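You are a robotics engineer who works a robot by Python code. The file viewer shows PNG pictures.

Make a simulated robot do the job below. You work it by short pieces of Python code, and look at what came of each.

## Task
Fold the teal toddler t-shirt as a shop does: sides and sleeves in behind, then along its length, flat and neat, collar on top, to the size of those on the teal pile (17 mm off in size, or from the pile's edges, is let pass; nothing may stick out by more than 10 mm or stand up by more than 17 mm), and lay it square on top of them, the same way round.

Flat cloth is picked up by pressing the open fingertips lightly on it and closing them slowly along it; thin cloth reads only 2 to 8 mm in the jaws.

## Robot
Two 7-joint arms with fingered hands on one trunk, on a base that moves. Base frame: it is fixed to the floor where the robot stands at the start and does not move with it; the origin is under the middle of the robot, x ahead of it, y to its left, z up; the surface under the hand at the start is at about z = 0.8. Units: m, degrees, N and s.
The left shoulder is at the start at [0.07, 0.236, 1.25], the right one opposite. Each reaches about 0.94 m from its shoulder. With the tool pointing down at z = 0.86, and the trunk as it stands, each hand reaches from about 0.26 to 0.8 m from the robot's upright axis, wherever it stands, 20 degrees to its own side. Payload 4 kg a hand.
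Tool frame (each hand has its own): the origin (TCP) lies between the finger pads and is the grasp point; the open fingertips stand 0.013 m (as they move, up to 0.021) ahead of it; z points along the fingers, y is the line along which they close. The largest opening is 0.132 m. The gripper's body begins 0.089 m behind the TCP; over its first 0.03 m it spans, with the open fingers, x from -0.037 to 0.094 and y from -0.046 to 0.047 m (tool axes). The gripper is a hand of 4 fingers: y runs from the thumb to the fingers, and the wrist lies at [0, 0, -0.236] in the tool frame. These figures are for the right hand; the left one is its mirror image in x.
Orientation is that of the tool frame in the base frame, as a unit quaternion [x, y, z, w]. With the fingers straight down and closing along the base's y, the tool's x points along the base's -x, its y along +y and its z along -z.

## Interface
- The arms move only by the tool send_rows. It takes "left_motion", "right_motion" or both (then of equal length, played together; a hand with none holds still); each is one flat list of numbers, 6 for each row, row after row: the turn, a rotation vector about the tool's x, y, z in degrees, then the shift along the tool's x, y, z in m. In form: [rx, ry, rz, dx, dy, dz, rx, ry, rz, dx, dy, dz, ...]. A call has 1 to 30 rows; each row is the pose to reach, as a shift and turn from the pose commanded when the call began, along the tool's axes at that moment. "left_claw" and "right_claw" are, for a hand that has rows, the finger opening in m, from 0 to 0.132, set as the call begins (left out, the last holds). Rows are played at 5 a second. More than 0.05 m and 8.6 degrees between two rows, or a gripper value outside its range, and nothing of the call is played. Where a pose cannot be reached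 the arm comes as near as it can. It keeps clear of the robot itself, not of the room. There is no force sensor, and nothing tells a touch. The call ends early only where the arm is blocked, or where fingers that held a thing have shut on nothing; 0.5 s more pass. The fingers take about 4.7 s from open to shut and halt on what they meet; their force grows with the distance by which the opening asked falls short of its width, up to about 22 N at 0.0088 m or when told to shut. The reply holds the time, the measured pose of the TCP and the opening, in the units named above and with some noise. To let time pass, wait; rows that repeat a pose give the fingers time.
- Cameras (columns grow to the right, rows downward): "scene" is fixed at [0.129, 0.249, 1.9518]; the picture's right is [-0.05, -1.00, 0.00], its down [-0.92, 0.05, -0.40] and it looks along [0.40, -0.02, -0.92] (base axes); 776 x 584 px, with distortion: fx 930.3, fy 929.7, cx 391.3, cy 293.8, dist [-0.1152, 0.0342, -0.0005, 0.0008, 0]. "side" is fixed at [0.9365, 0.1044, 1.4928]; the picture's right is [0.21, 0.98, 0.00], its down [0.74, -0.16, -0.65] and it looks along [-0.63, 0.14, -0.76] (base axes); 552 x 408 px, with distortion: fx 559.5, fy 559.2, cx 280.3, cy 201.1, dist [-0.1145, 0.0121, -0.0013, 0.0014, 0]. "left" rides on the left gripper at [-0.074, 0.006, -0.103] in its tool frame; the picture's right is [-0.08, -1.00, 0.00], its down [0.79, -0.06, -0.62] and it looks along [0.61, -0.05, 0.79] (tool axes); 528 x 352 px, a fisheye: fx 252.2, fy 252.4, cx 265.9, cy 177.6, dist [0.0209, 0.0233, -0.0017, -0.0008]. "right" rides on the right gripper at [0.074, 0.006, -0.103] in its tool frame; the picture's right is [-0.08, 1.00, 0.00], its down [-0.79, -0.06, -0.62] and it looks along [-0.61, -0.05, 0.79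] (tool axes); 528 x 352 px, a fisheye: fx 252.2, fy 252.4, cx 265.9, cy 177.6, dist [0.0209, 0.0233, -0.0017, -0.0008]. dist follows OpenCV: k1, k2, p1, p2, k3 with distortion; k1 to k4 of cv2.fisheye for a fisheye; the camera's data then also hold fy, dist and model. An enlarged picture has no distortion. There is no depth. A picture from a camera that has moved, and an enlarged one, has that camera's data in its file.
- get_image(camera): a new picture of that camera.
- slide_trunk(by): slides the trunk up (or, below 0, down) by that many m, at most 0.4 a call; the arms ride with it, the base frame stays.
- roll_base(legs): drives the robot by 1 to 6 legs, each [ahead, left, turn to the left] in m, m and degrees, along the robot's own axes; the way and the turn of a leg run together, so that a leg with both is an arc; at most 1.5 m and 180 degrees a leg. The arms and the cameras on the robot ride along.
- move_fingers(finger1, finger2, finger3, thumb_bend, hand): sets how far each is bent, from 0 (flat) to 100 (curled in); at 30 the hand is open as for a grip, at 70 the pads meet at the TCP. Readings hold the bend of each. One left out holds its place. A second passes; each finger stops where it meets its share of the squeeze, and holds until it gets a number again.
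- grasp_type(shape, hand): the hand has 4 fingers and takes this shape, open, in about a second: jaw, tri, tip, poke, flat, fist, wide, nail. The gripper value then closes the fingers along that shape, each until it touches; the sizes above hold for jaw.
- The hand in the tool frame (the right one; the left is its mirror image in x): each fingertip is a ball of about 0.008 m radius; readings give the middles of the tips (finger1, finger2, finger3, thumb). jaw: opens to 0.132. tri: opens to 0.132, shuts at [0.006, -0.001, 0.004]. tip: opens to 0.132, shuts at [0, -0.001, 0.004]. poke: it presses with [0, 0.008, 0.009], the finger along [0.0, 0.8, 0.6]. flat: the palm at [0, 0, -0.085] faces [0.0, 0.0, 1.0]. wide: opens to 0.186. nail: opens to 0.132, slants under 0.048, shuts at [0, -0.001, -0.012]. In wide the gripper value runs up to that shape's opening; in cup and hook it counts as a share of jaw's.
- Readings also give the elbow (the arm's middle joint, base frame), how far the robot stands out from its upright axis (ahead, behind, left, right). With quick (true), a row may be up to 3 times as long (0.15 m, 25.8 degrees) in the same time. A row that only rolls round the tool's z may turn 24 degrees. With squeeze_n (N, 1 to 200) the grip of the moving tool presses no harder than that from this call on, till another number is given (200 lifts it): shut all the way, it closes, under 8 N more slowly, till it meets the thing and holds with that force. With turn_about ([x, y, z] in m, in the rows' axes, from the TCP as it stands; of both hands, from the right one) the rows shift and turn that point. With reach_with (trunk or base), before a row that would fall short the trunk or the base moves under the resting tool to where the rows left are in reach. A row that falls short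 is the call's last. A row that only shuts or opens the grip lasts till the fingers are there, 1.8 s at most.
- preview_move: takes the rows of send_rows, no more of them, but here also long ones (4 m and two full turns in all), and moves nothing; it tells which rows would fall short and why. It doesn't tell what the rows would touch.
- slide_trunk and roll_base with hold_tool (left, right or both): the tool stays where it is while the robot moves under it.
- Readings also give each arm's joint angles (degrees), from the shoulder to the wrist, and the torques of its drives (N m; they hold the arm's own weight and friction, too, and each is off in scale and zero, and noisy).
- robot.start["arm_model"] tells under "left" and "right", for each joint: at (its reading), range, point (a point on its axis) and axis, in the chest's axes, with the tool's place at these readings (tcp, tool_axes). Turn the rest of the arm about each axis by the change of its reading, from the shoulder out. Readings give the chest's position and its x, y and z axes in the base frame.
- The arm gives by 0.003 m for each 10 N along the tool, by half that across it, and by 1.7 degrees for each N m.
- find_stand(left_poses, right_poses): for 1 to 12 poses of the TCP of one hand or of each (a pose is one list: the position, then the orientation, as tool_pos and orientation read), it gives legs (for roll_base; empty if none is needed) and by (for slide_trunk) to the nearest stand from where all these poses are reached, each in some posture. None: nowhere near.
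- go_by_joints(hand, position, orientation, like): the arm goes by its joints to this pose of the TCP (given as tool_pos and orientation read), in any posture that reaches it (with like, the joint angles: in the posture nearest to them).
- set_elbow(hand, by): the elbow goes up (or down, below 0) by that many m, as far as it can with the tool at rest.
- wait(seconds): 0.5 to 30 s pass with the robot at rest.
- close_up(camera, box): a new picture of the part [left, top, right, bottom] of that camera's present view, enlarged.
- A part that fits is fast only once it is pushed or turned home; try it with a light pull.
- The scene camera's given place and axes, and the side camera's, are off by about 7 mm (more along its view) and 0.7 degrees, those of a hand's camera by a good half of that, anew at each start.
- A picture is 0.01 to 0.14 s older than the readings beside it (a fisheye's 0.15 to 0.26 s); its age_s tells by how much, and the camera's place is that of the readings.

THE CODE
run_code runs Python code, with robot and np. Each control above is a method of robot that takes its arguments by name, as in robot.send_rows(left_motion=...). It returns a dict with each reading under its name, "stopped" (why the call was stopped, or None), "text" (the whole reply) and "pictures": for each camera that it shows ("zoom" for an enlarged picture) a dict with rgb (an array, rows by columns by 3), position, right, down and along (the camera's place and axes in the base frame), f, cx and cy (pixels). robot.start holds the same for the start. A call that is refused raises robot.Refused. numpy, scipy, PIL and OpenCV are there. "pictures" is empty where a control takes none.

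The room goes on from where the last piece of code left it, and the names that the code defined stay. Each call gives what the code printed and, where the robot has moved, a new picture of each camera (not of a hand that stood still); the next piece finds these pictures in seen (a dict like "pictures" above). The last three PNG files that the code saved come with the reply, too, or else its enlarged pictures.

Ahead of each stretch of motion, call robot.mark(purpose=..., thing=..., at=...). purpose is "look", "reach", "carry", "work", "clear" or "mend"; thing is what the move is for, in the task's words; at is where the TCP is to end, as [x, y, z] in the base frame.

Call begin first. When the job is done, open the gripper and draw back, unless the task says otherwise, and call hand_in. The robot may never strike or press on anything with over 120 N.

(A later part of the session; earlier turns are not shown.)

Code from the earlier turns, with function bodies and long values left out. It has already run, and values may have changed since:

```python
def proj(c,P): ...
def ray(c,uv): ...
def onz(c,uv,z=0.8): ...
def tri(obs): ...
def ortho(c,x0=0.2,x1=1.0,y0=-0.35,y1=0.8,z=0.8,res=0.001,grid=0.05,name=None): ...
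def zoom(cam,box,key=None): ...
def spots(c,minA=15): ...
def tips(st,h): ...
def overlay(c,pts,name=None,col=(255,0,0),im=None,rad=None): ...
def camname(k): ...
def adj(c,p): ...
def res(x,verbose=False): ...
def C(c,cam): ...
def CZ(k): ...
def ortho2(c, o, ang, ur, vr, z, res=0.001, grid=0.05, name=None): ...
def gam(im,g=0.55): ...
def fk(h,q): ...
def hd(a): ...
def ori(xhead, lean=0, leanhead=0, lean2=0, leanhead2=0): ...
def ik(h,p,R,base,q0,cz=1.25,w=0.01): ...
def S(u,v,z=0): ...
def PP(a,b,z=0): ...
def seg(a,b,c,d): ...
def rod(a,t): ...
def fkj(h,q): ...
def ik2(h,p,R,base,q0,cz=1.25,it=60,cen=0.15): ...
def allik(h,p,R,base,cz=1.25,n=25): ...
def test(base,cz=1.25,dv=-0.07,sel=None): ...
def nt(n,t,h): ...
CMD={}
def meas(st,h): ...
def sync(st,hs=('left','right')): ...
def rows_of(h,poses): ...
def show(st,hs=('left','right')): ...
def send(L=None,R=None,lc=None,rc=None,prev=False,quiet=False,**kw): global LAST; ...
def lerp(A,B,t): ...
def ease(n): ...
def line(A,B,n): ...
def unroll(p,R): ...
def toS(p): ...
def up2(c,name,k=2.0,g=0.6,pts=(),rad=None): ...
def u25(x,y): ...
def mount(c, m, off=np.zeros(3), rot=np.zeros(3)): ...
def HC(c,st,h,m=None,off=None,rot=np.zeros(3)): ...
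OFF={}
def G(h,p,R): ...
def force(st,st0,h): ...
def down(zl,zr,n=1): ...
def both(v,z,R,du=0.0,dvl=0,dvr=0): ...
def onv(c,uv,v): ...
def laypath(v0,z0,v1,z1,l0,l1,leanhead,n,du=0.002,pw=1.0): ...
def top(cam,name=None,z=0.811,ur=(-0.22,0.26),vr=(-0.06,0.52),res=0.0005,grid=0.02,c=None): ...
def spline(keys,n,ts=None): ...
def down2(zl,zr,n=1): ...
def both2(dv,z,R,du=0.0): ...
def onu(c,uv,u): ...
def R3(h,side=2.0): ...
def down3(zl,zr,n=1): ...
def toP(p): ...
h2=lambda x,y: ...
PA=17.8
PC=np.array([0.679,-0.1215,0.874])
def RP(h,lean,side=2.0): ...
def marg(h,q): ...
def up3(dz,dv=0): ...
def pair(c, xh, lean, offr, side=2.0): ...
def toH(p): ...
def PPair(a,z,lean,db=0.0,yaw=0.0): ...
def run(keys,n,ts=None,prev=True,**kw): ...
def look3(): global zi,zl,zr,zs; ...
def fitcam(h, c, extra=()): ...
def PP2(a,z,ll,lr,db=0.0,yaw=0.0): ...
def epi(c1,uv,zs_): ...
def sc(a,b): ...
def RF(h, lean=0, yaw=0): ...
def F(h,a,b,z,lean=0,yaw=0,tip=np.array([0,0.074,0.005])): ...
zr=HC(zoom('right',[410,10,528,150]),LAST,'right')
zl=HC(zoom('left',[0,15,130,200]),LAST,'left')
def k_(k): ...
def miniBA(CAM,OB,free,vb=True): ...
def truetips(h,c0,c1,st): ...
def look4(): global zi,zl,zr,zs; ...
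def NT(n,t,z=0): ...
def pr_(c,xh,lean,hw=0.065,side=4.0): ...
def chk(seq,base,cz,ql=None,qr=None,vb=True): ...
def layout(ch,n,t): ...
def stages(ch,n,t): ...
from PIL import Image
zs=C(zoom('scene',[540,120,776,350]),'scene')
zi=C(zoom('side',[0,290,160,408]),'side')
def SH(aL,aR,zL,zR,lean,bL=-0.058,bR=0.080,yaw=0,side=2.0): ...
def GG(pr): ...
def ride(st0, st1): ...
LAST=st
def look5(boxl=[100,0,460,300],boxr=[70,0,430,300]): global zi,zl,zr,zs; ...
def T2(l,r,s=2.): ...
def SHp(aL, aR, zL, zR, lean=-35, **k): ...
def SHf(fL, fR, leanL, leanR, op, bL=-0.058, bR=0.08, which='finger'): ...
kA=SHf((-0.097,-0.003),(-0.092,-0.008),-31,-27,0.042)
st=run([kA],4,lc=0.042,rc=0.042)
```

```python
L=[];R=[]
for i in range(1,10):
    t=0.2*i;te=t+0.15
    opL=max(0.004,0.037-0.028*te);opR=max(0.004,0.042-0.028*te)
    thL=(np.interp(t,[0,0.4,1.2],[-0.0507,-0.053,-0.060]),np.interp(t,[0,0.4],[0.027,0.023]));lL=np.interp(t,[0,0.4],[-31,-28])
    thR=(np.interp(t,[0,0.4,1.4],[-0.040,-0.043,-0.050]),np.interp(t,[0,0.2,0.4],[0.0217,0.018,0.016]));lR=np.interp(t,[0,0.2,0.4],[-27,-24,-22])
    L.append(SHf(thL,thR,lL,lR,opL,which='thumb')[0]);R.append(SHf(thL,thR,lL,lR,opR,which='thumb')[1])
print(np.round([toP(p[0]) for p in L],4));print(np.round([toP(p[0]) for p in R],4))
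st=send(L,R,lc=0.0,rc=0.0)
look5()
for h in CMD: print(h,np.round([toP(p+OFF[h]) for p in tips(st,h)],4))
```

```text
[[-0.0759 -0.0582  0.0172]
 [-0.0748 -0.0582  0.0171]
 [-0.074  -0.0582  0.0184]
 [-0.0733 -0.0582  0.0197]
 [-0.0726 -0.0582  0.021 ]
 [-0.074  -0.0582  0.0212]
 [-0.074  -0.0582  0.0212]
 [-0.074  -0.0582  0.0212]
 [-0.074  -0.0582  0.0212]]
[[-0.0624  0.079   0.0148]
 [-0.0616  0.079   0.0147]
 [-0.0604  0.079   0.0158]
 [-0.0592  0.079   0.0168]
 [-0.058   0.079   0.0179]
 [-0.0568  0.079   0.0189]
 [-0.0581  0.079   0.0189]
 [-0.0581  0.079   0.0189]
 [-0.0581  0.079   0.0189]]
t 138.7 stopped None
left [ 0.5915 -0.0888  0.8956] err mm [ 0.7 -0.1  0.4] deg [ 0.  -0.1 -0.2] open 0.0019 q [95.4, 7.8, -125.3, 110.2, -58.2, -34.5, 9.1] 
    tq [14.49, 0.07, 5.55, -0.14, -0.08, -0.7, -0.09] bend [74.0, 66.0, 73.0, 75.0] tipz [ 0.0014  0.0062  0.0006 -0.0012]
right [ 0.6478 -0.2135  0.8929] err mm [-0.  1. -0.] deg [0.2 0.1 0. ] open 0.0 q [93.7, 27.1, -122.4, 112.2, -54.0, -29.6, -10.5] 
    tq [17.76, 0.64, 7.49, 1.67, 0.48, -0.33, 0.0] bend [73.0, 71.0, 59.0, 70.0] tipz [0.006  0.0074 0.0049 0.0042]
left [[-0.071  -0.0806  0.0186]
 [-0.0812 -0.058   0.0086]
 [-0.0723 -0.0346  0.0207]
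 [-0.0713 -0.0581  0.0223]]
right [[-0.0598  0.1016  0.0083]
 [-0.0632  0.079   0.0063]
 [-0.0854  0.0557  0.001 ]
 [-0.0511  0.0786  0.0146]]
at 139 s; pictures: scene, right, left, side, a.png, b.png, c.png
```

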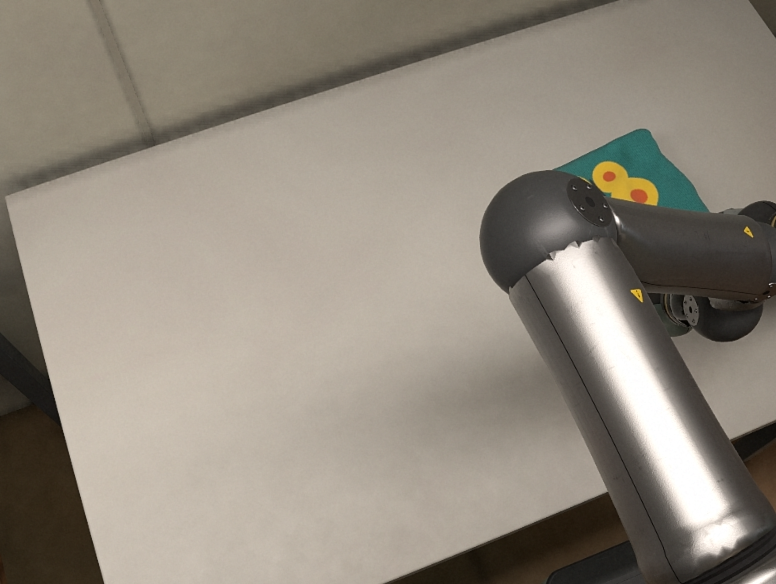

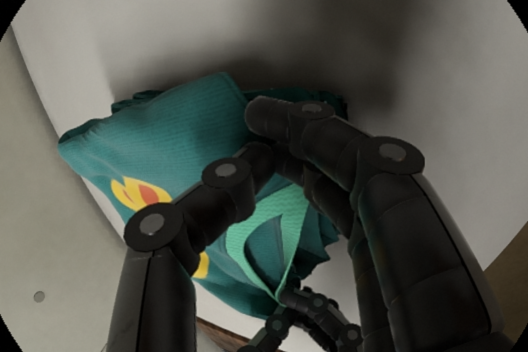

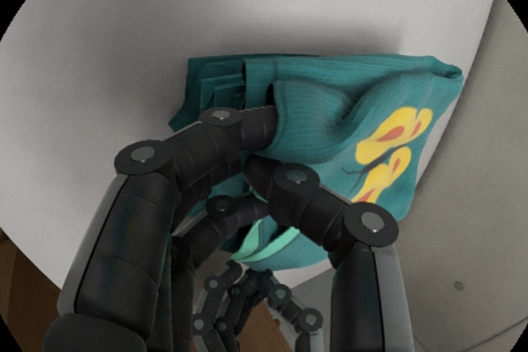

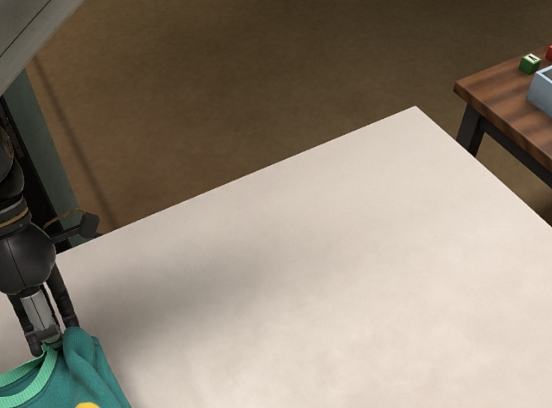

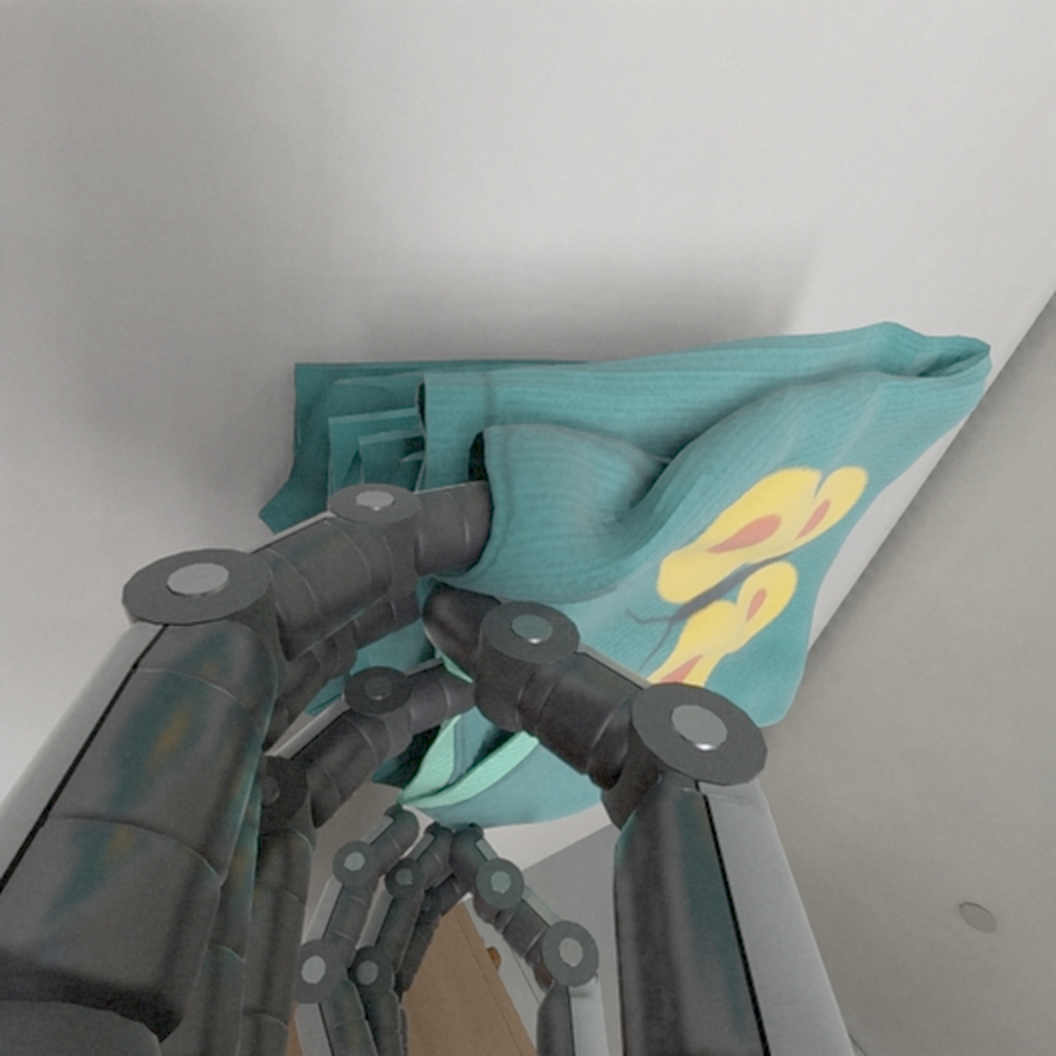

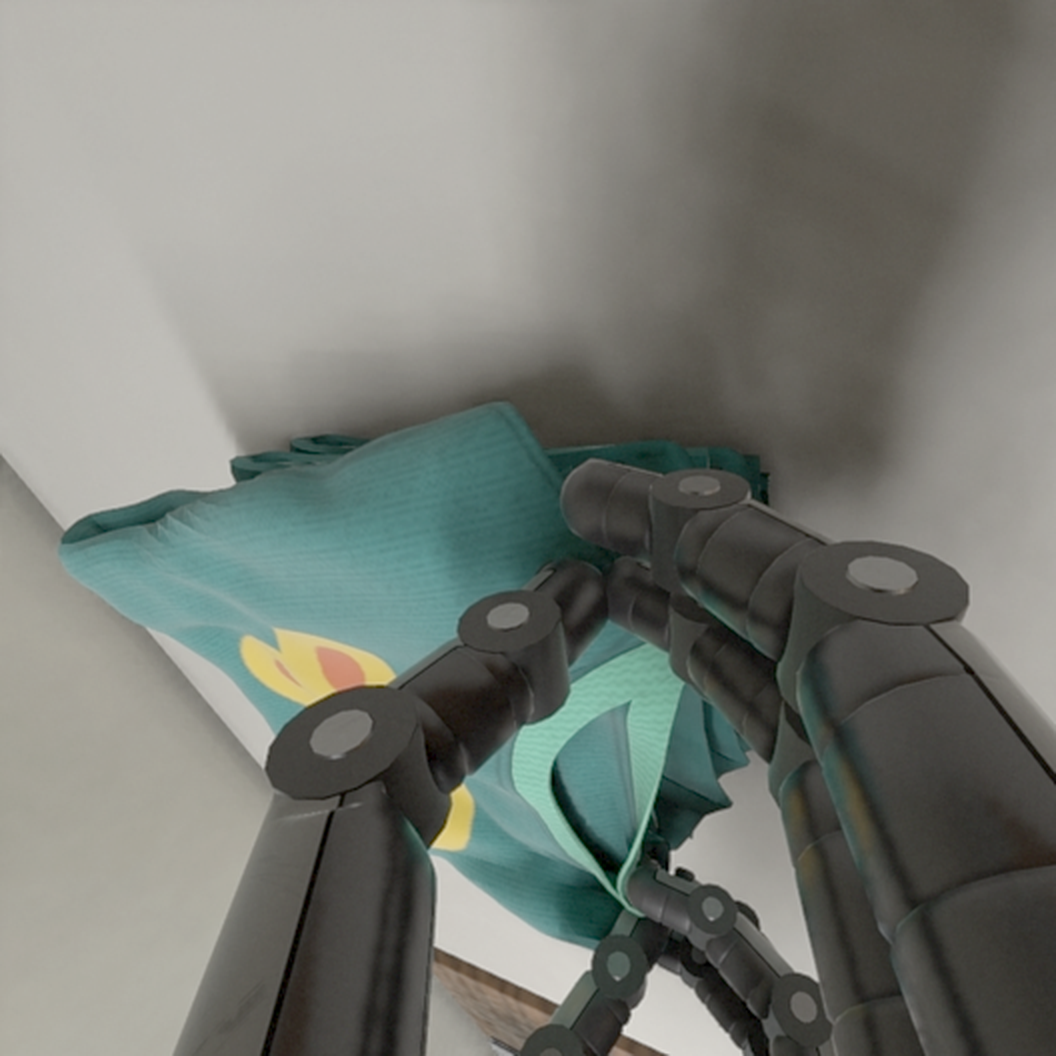

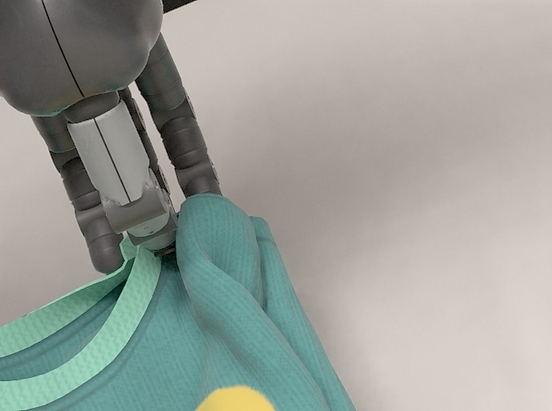

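```python
z1=HC(zoom('left',[190,220,330,330]),LAST,'left');z2=HC(zoom('right',[210,80,370,260]),LAST,'right');z3=C(zoom('side',[0,300,110,408]),'side')
Image.fromarray(gam(z1['rgb'])).resize((1056,1056),Image.LANCZOS).save('a.png');Image.fromarray(gam(z2['rgb'])).resize((1056,1056),Image.LANCZOS).save('b.png');Image.fromarray(gam(z3['rgb'])).save('c.png')
print(LAST['text'])
```

```text
time_s: 138.7
left_tool_pos: [0.5915, -0.0888, 0.8956]
left_orientation: [0.78, -0.576, 0.157, -0.186]
left_opening: 0.0019
left_shape: jaw
left_bend: [74.0, 66.0, 73.0, 75.0]
left_fingertips: [[-0.0228, 0.0006, 0.0014], [-0.0004, 0.0143, 0.0062], [0.0232, 0.0007, 0.0006], [-0.0002, -0.0009, -0.0012]]
left_joint angles: [95.4, 7.8, -125.3, 110.2, -58.2, -34.5, 9.1]
left_joint torques: [14.49, 0.07, 5.55, -0.14, -0.08, -0.7, -0.09]
left_elbow: [0.4379, 0.108, 1.344]
right_tool_pos: [0.6478, -0.2135, 0.8929]
right_orientation: [0.795, -0.576, 0.097, -0.165]
right_opening: 0.0
right_shape: jaw
right_bend: [73.0, 71.0, 59.0, 70.0]
right_fingertips: [[0.0226, 0.0002, 0.006], [0.0001, 0.0041, 0.0074], [-0.0233, 0.0267, 0.0049], [-0.0005, -0.0102, 0.0042]]
right_joint angles: [93.7, 27.1, -122.4, 112.2, -54.0, -29.6, -10.5]
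right_joint torques: [17.76, 0.64, 7.49, 1.67, 0.48, -0.33, 0.0]
right_elbow: [0.603, -0.4978, 1.3342]
left joints allow a turn about the tool's z of: [190.0, -180.0]
right joints allow a turn about the tool's z of: [200.0, -170.0]
trunk travel left (down, up): [-0.808, 0.132]
robot x, y, heading: [0.1212, -0.2628, 17.7]
stands out: [0.56, 0.29, 0.33, 0.45]
chest position: [0.1229, -0.263, 1.3294]
chest axes: [[0.9528, 0.3036, -0.0038], [-0.3036, 0.9528, 0.0005], [0.0038, 0.0007, 1.0]]
at 139 s; pictures: a.png, b.png, c.png
```

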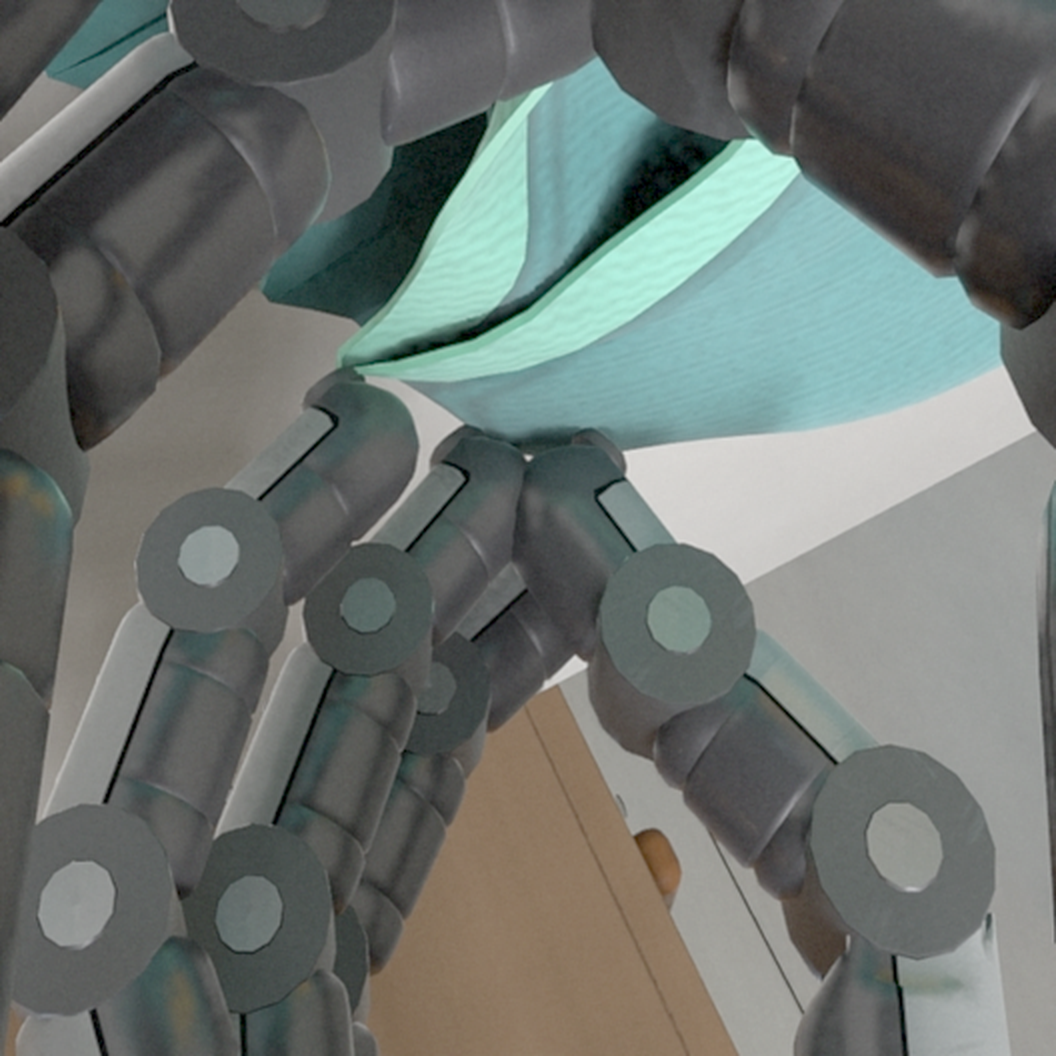

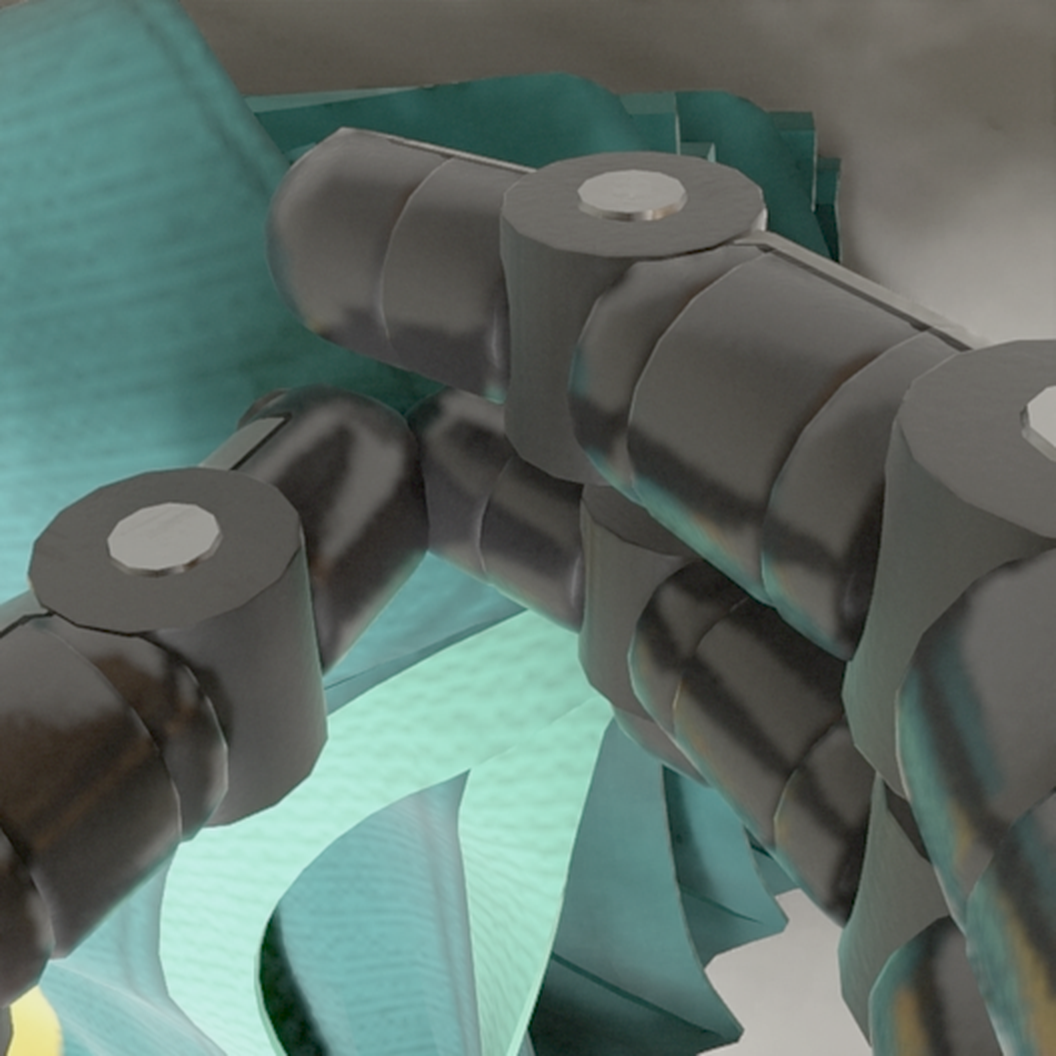

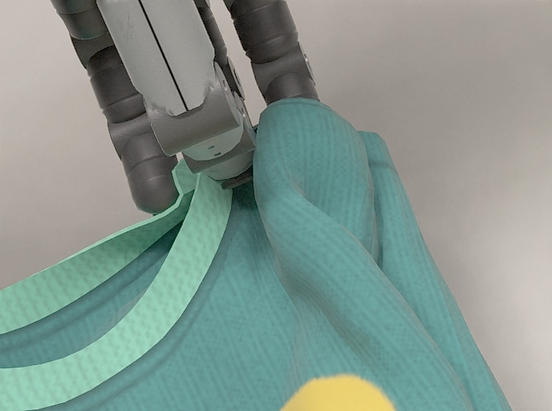

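```python
def SH1(h,a,b,z,lean,side=2.0,yaw=0):
    xh=PA-90+yaw;R=ori(xh,lean,xh+90,side,xh+(180 if h=='left' else 0))
    return G(h,PP(a,b,z)-R.apply([0,0,0.005]),R)
kL=[SH1('left',-0.078,-0.058,0.035,-29),SH1('left',-0.088,-0.060,0.075,-32)]
kR=[SH1('right',-0.066,0.080,0.022,-25),SH1('right',-0.098,0.078,0.020,-35)]
robot.mark(purpose='mend',thing='teal t-shirt shoulders',at=[float(x) for x in kL[1][0]])
st=run(list(zip(kL,kR)),10,rc=0.05)
look5()
for h in CMD: print(h,np.round([toP(p+OFF[h]) for p in tips(st,h)],4))
```

```text
t 141.8 stopped None
left [ 0.5731 -0.0928  0.9545] err mm [ 0.5 -0.4  0.5] deg [-0.2 -0.   0.1] open 0.0 q [101.5, 7.2, -121.3, 120.1, -68.1, -35.2, 21.7] 
    tq [14.11, 0.29, 5.37, -0.54, -0.52, -0.84, -0.05] bend [75.0, 65.0, 75.0, 75.0] tipz [-0.0002  0.0065  0.0006 -0.0003]
right [ 0.611  -0.224   0.9023] err mm [0.4 0.4 0. ] deg [-0.1  0.1  0.2] open 0.0502 q [92.2, 23.9, -126.5, 124.0, -59.2, -52.4, 4.1] 
    tq [16.07, 0.5, 6.46, 2.6, 0.23, -0.52, -0.03] bend [55.0, 55.0, 55.0, 55.0] tipz [0.0045 0.0057 0.005  0.0028]
left [[-0.0871 -0.0824  0.081 ]
 [-0.0998 -0.0588  0.0661]
 [-0.0895 -0.0371  0.0805]
 [-0.0897 -0.0594  0.0805]]
right [[-0.1248  0.1008  0.0006]
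 [-0.1241  0.0777  0.0006]
 [-0.1255  0.0551  0.0015]
 [-0.0704  0.0778  0.0416]]
at 142 s; pictures: scene, right, left, side, a.png, b.png, c.png
```

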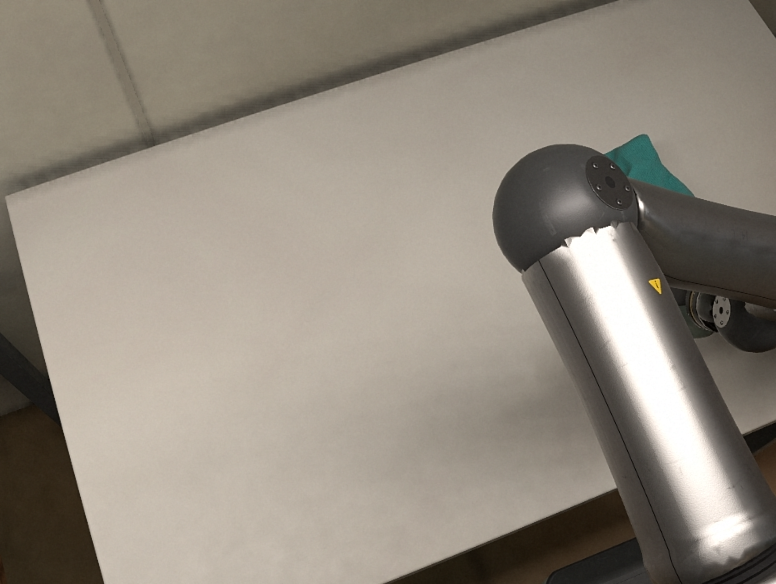

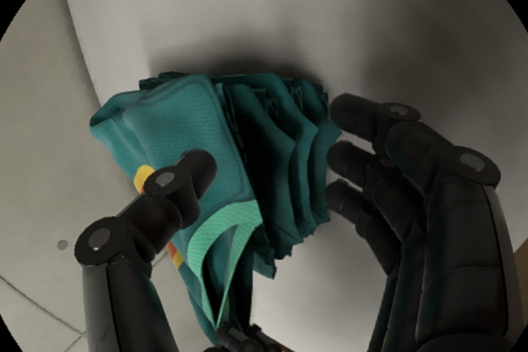

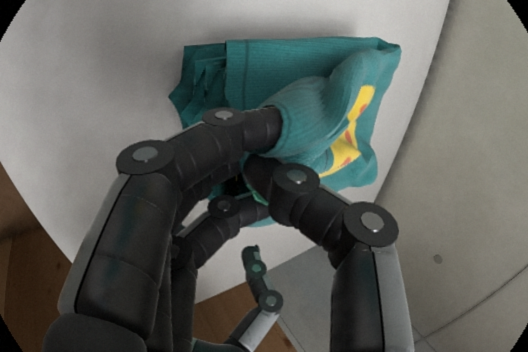

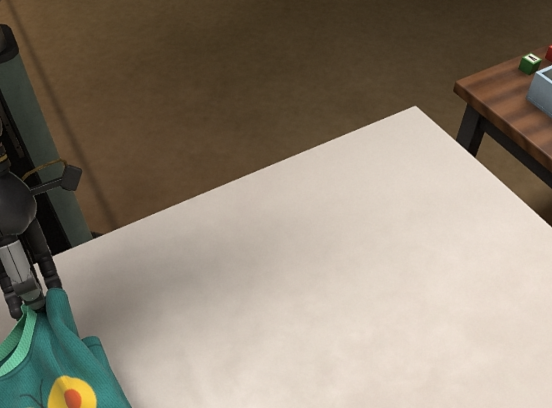

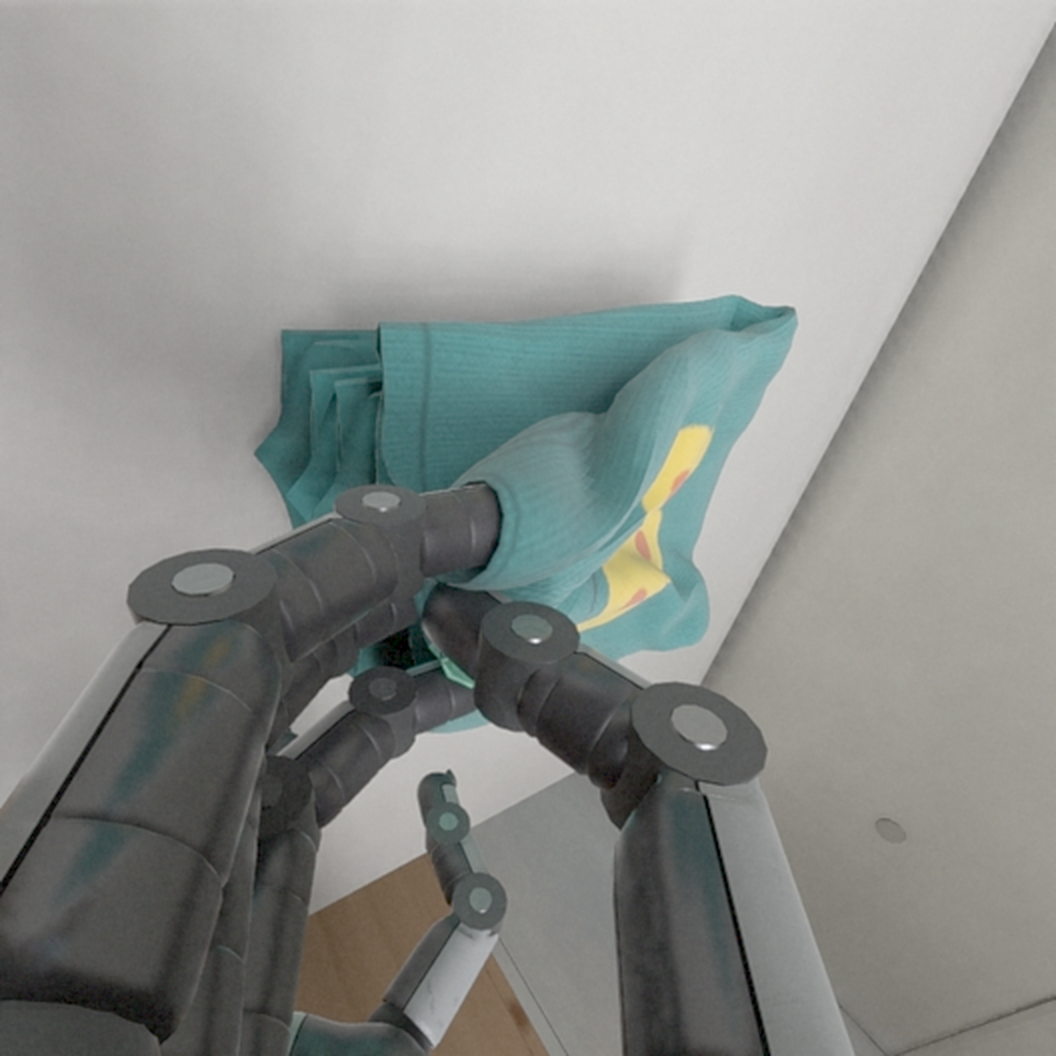

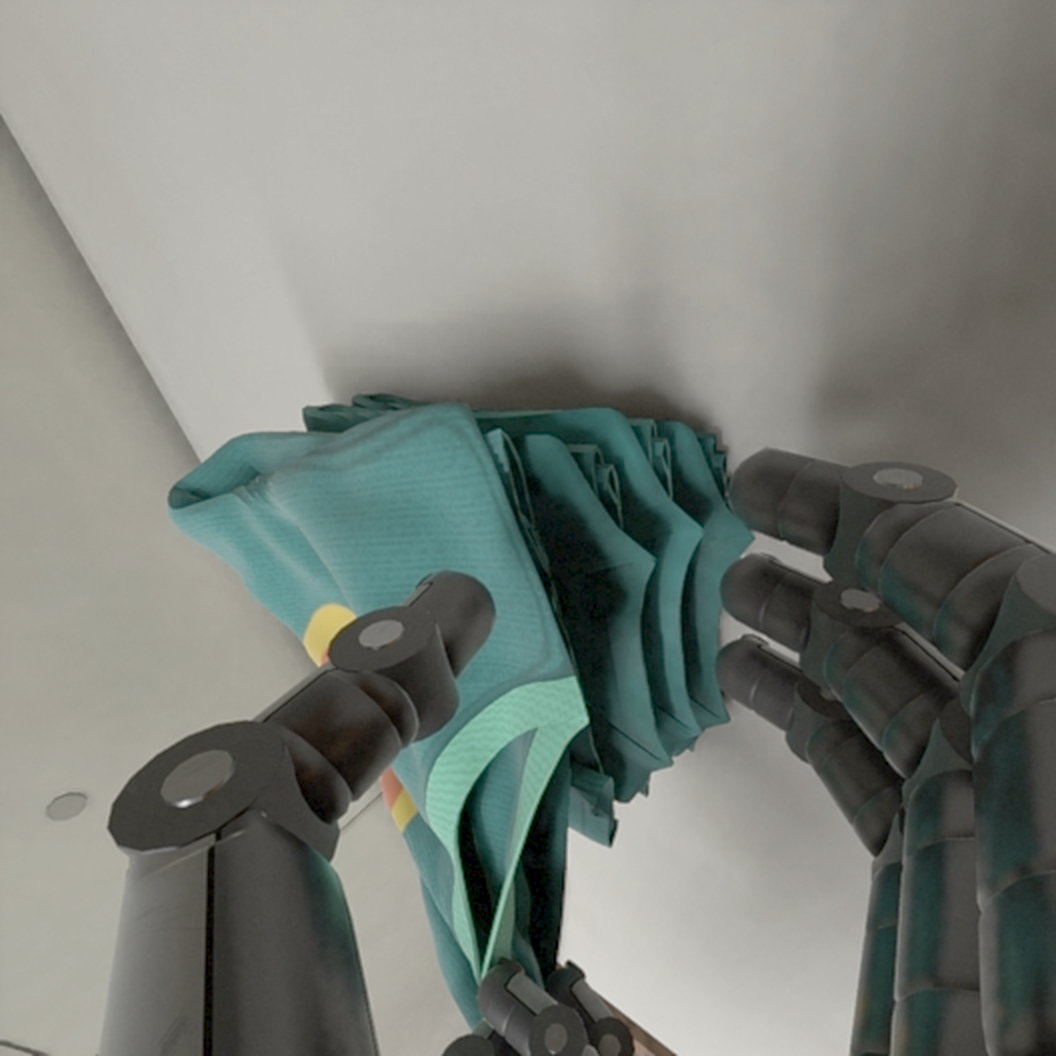

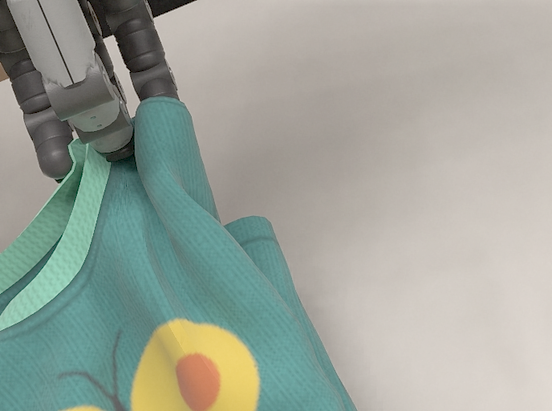

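```python
def px(p,s=2.): return (np.array(p,float)+.5)/s-.5
print('cam',np.round(toP(zr['position']),4))
tl=tri([(zi,(70,140)),(zr,px((484,975)))]);print('left tip',np.round(toP(tl[0]),4),tl[1])
for nm,uv in[('tipR',(588,722)),('baseR',(575,677)),('seam',(548,605)),('corner',(468,405))]:
    d=ray(zr,px(uv))[0]
    print(nm,[ (np.round(toP(zr['position']+d*s),3).tolist(),round(np.linalg.norm(zr['position']+d*s-tl[0]),3)) for s in np.arange(0.13,0.20,0.01)])
z3=C(zoom('side',[0,300,110,408]),'side');Image.fromarray(gam(z3['rgb'])).save('c.png')
z1=HC(zoom('left',[190,170,330,280]),LAST,'left');Image.fromarray(gam(z1['rgb'])).resize((1056,1056),Image.LANCZOS).save('a.png')
```

```text
cam [-0.1576  0.1499  0.1006]
left tip [-0.0882 -0.043   0.0868] [array([ 0.2, 13.9]), array([ 2.3, 10.4])]
tipR [([-0.102, 0.051, 0.037], np.float64(0.107)), ([-0.098, 0.043, 0.032], np.float64(0.102)), ([-0.094, 0.036, 0.027], np.float64(0.099)), ([-0.089, 0.028, 0.023], np.float64(0.096)), ([-0.085, 0.02, 0.018], np.float64(0.094)), ([-0.081, 0.013, 0.013], np.float64(0.093)), ([-0.077, 0.005, 0.008], np.float64(0.093)), ([-0.072, -0.003, 0.003], np.float64(0.094))]
baseR [([-0.095, 0.059, 0.032], np.float64(0.116)), ([-0.09, 0.052, 0.027], np.float64(0.112)), ([-0.086, 0.045, 0.021], np.float64(0.109)), ([-0.081, 0.038, 0.016], np.float64(0.107)), ([-0.076, 0.031, 0.011], np.float64(0.106)), ([-0.071, 0.024, 0.006], np.float64(0.106)), ([-0.066, 0.017, 0.0], np.float64(0.107)), ([-0.062, 0.01, -0.005], np.float64(0.109))]
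seam [([-0.084, 0.073, 0.026], np.float64(0.131)), ([-0.078, 0.067, 0.02], np.float64(0.129)), ([-0.072, 0.062, 0.014], np.float64(0.128)), ([-0.067, 0.056, 0.009], np.float64(0.128)), ([-0.061, 0.05, 0.003], np.float64(0.128)), ([-0.055, 0.044, -0.003], np.float64(0.129)), ([-0.05, 0.038, -0.009], np.float64(0.131)), ([-0.044, 0.032, -0.015], np.float64(0.134))]
corner [([-0.062, 0.117, 0.019], np.float64(0.176)), ([-0.055, 0.115, 0.012], np.float64(0.178)), ([-0.047, 0.112, 0.006], np.float64(0.18)), ([-0.04, 0.11, -0.0], np.float64(0.183)), ([-0.033, 0.107, -0.007], np.float64(0.186)), ([-0.025, 0.105, -0.013], np.float64(0.189)), ([-0.018, 0.102, -0.019], np.float64(0.193)), ([-0.011, 0.1, -0.026], np.float64(0.198))]
at 142 s; pictures: c.png, a.png
```

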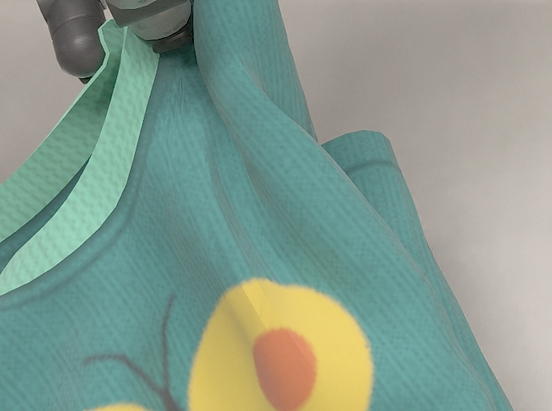

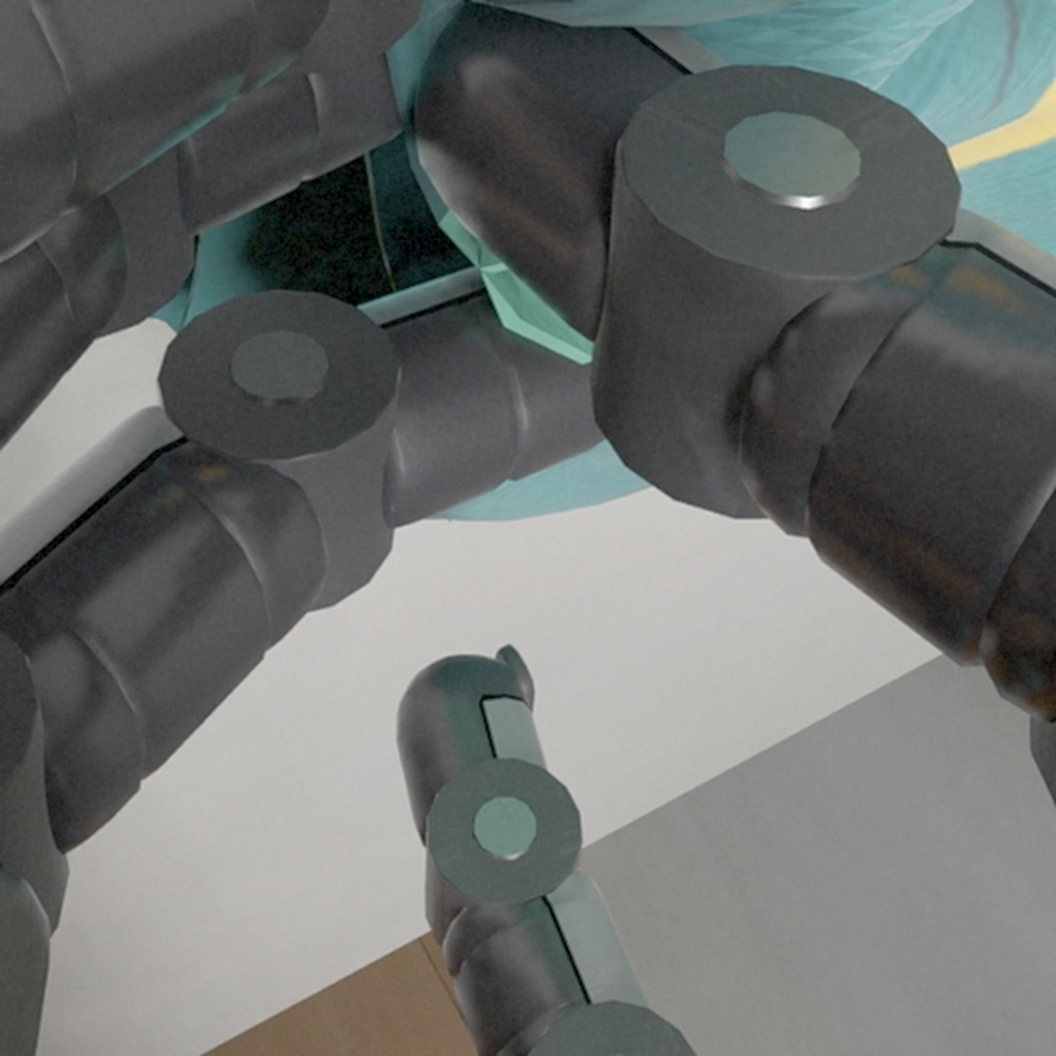

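```python
zr_a=zr
k=SH1('right',-0.082,0.068,0.029,-35,side=4)
robot.mark(purpose='mend',thing='teal t-shirt right shoulder',at=[float(x) for x in k[0]])
st=send(None,line(CMD['right'],k,4))
zr=HC(zoom('right',[70,0,430,300]),LAST,'right')
Image.fromarray(gam(zr['rgb'])).resize((1056,1056),Image.LANCZOS).save('b.png')
print(np.round([toP(p+OFF['right']) for p in tips(st,'right')],4))
```

```text
t 143.0 stopped None
left [ 0.5733 -0.0929  0.9543] err mm [ 0.7 -0.5  0.3] deg [-0.1  0.   0.2] open 0.0 q [101.5, 7.1, -121.3, 120.1, -68.1, -35.2, 21.7] 
    tq [13.98, 1.12, 5.43, -0.35, -0.45, -0.7, -0.08] bend [75.0, 65.0, 75.0, 75.0] tipz [-0.0002  0.0065  0.0006 -0.0003]
right [ 0.6228 -0.2099  0.9114] err mm [-0.1  0.2  0.1] deg [ 0.   0.3 -0.3] open 0.0502 q [93.4, 25.7, -125.4, 122.8, -54.6, -50.0, -1.6] 
    tq [17.12, 1.34, 6.94, 2.55, 0.51, -0.49, -0.04] bend [55.0, 55.0, 55.0, 55.0] tipz [0.0045 0.0057 0.005  0.0028]
[[-0.109   0.0905  0.0091]
 [-0.1086  0.0674  0.0098]
 [-0.1102  0.0448  0.0114]
 [-0.0548  0.0681  0.0506]]
at 143 s; pictures: scene, right, side, b.png
```

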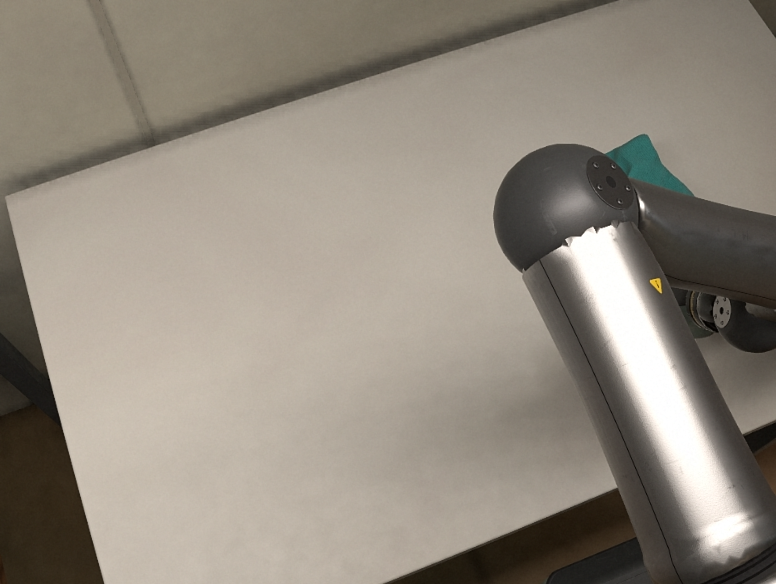

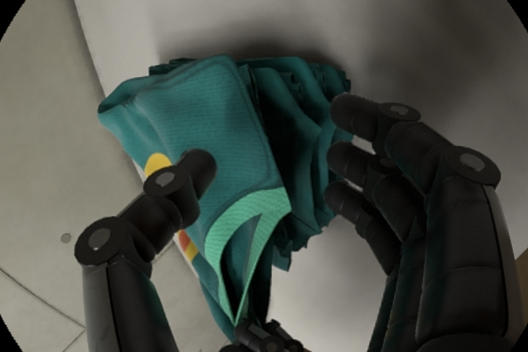

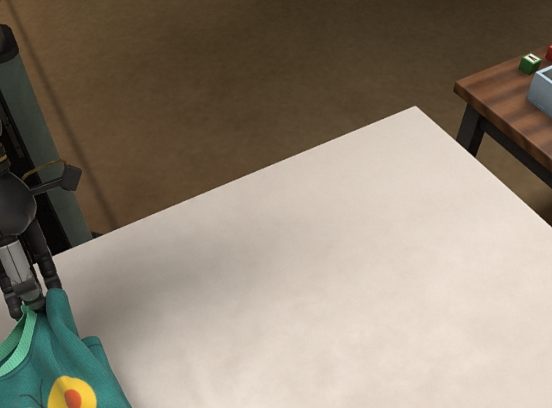

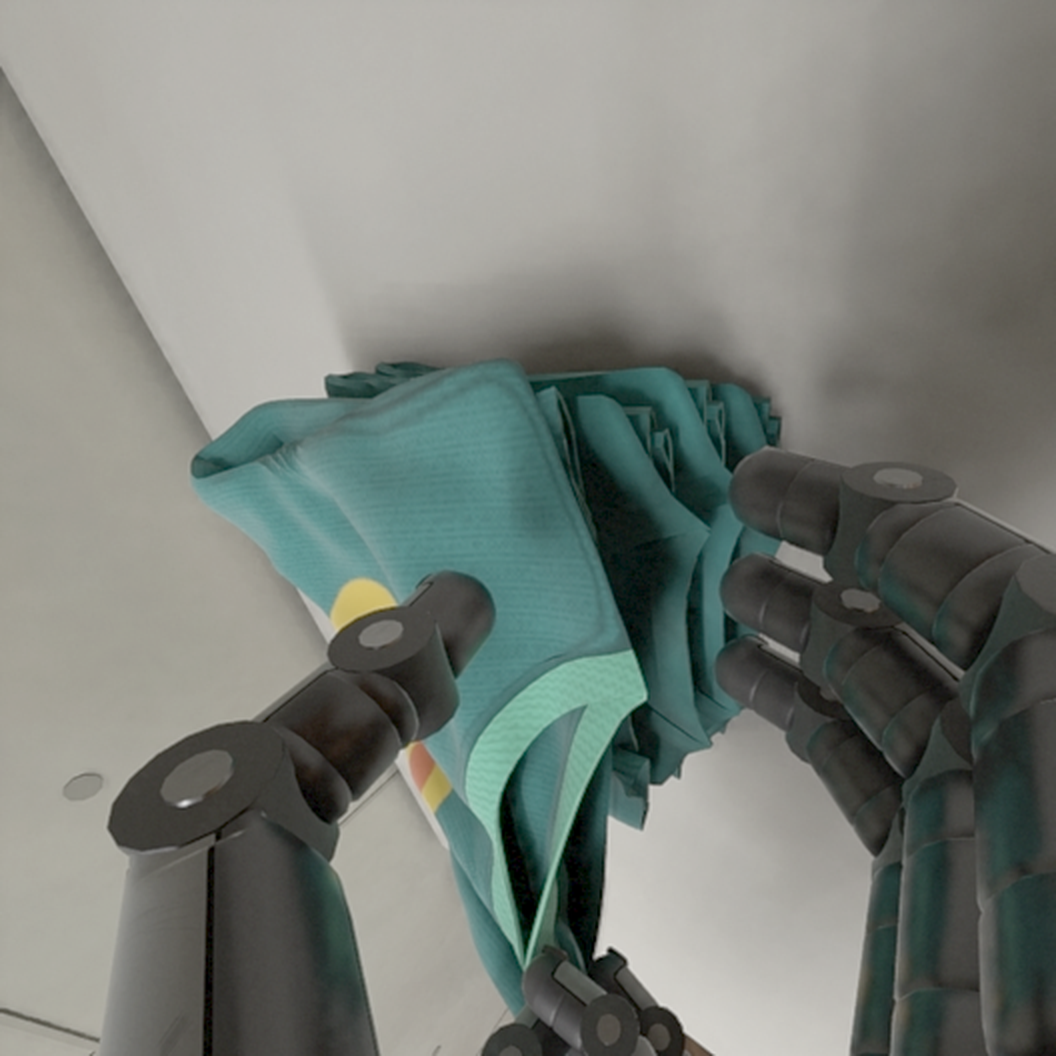

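```python
for nm,a,b in[('tipR',(588,722),(647,697)),('baseR',(575,677),(632,651)),('vR',(535,730),(587,706)),('corner',(466,405),(516,362)),('hemcorner',(500,430),(553,387)),('pile tip',(657,560),(711,528)),('pile sh',(553,436),(610,397)),('hemL',(612,846),(643,828))]:
    o=tri([(zr_a,px(a)),(zr,px(b))]);print(nm,np.round(toP(o[0]),4),np.round(o[1],1).ravel())
```

```text
tipR [-0.0893  0.0277  0.0225] [ 0.   0.1 -0.  -0.1]
baseR [-0.0801  0.0363  0.0154] [ 0.   0.3 -0.  -0.3]
vR [-0.07    0.017   0.0277] [-0.  0.  0. -0.]
corner [-0.0283  0.1057 -0.0099] [ 0.3  0.8 -0.3 -0.9]
hemcorner [-0.0409  0.0999 -0.0099] [ 0.2  0.4 -0.2 -0.5]
pile tip [-0.0806  0.0514 -0.0357] [ 0.1  0.2 -0.  -0.3]
pile sh [-0.0536  0.0963 -0.0193] [ 0.4  1.2 -0.3 -1.4]
hemL [-0.0601 -0.1482 -0.018 ] [-0.1  0.7  0.  -0.7]
at 143 s; pictures: none, as the robot has not moved
```

```python
for nm,c,uv,zs_ in[('top tip',zr_a,(657,560),[-0.02,-0.03]),('mid tip',zr_a,(702,532),[-0.042,-0.05]),('bot tip',zr_a,(755,540),[-0.064,-0.068]),('top tipL',zr_a,(672,765),[-0.02,-0.03]),('mid tipL',zr_a,(700,737),[-0.042]),('bot tipL',zr_a,(729,720),[-0.064]),('shadow',zr,(540,520),[0.02,0.01,0,-0.01]),('botL',zl,(254,455),[-0.064]),('botcorner',zl,(283,330),[-0.066])]:
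    print(nm,[np.round(toP(onz(c,px(uv),0.874+z)[0]),4).tolist() for z in zs_])
z2=HC(zoom('right',[210,40,370,260]),LAST,'right');Image.fromarray(gam(z2['rgb'],0.45) if gam.__code__.co_argcount>1 else gam(z2['rgb'])).resize((1056,1056),Image.LANCZOS).save('b.png')
z3=C(zoom('scene',[580,110,720,230]),'scene');Image.fromarray(gam(z3['rgb'])).save('c.png')
```

```text
top tip [[-0.0895, 0.0629, -0.02], [-0.0838, 0.0557, -0.03]]
mid tip [[-0.0943, 0.0632, -0.042], [-0.0907, 0.0583, -0.05]]
bot tip [[-0.1055, 0.0518, -0.064], [-0.1043, 0.0495, -0.068]]
top tipL [[-0.0973, -0.0395, -0.02], [-0.0923, -0.0552, -0.03]]
mid tipL [[-0.1001, -0.0421, -0.042]]
bot tipL [[-0.1054, -0.0491, -0.064]]
shadow [[-0.0561, 0.0766, 0.02], [-0.0464, 0.069, 0.01], [-0.0367, 0.0614, 0.0], [-0.027, 0.0538, -0.01]]
botL [[-0.1043, -0.0439, -0.064]]
botcorner [[-0.0849, -0.0897, -0.066]]
at 143 s; pictures: b.png, c.png
```

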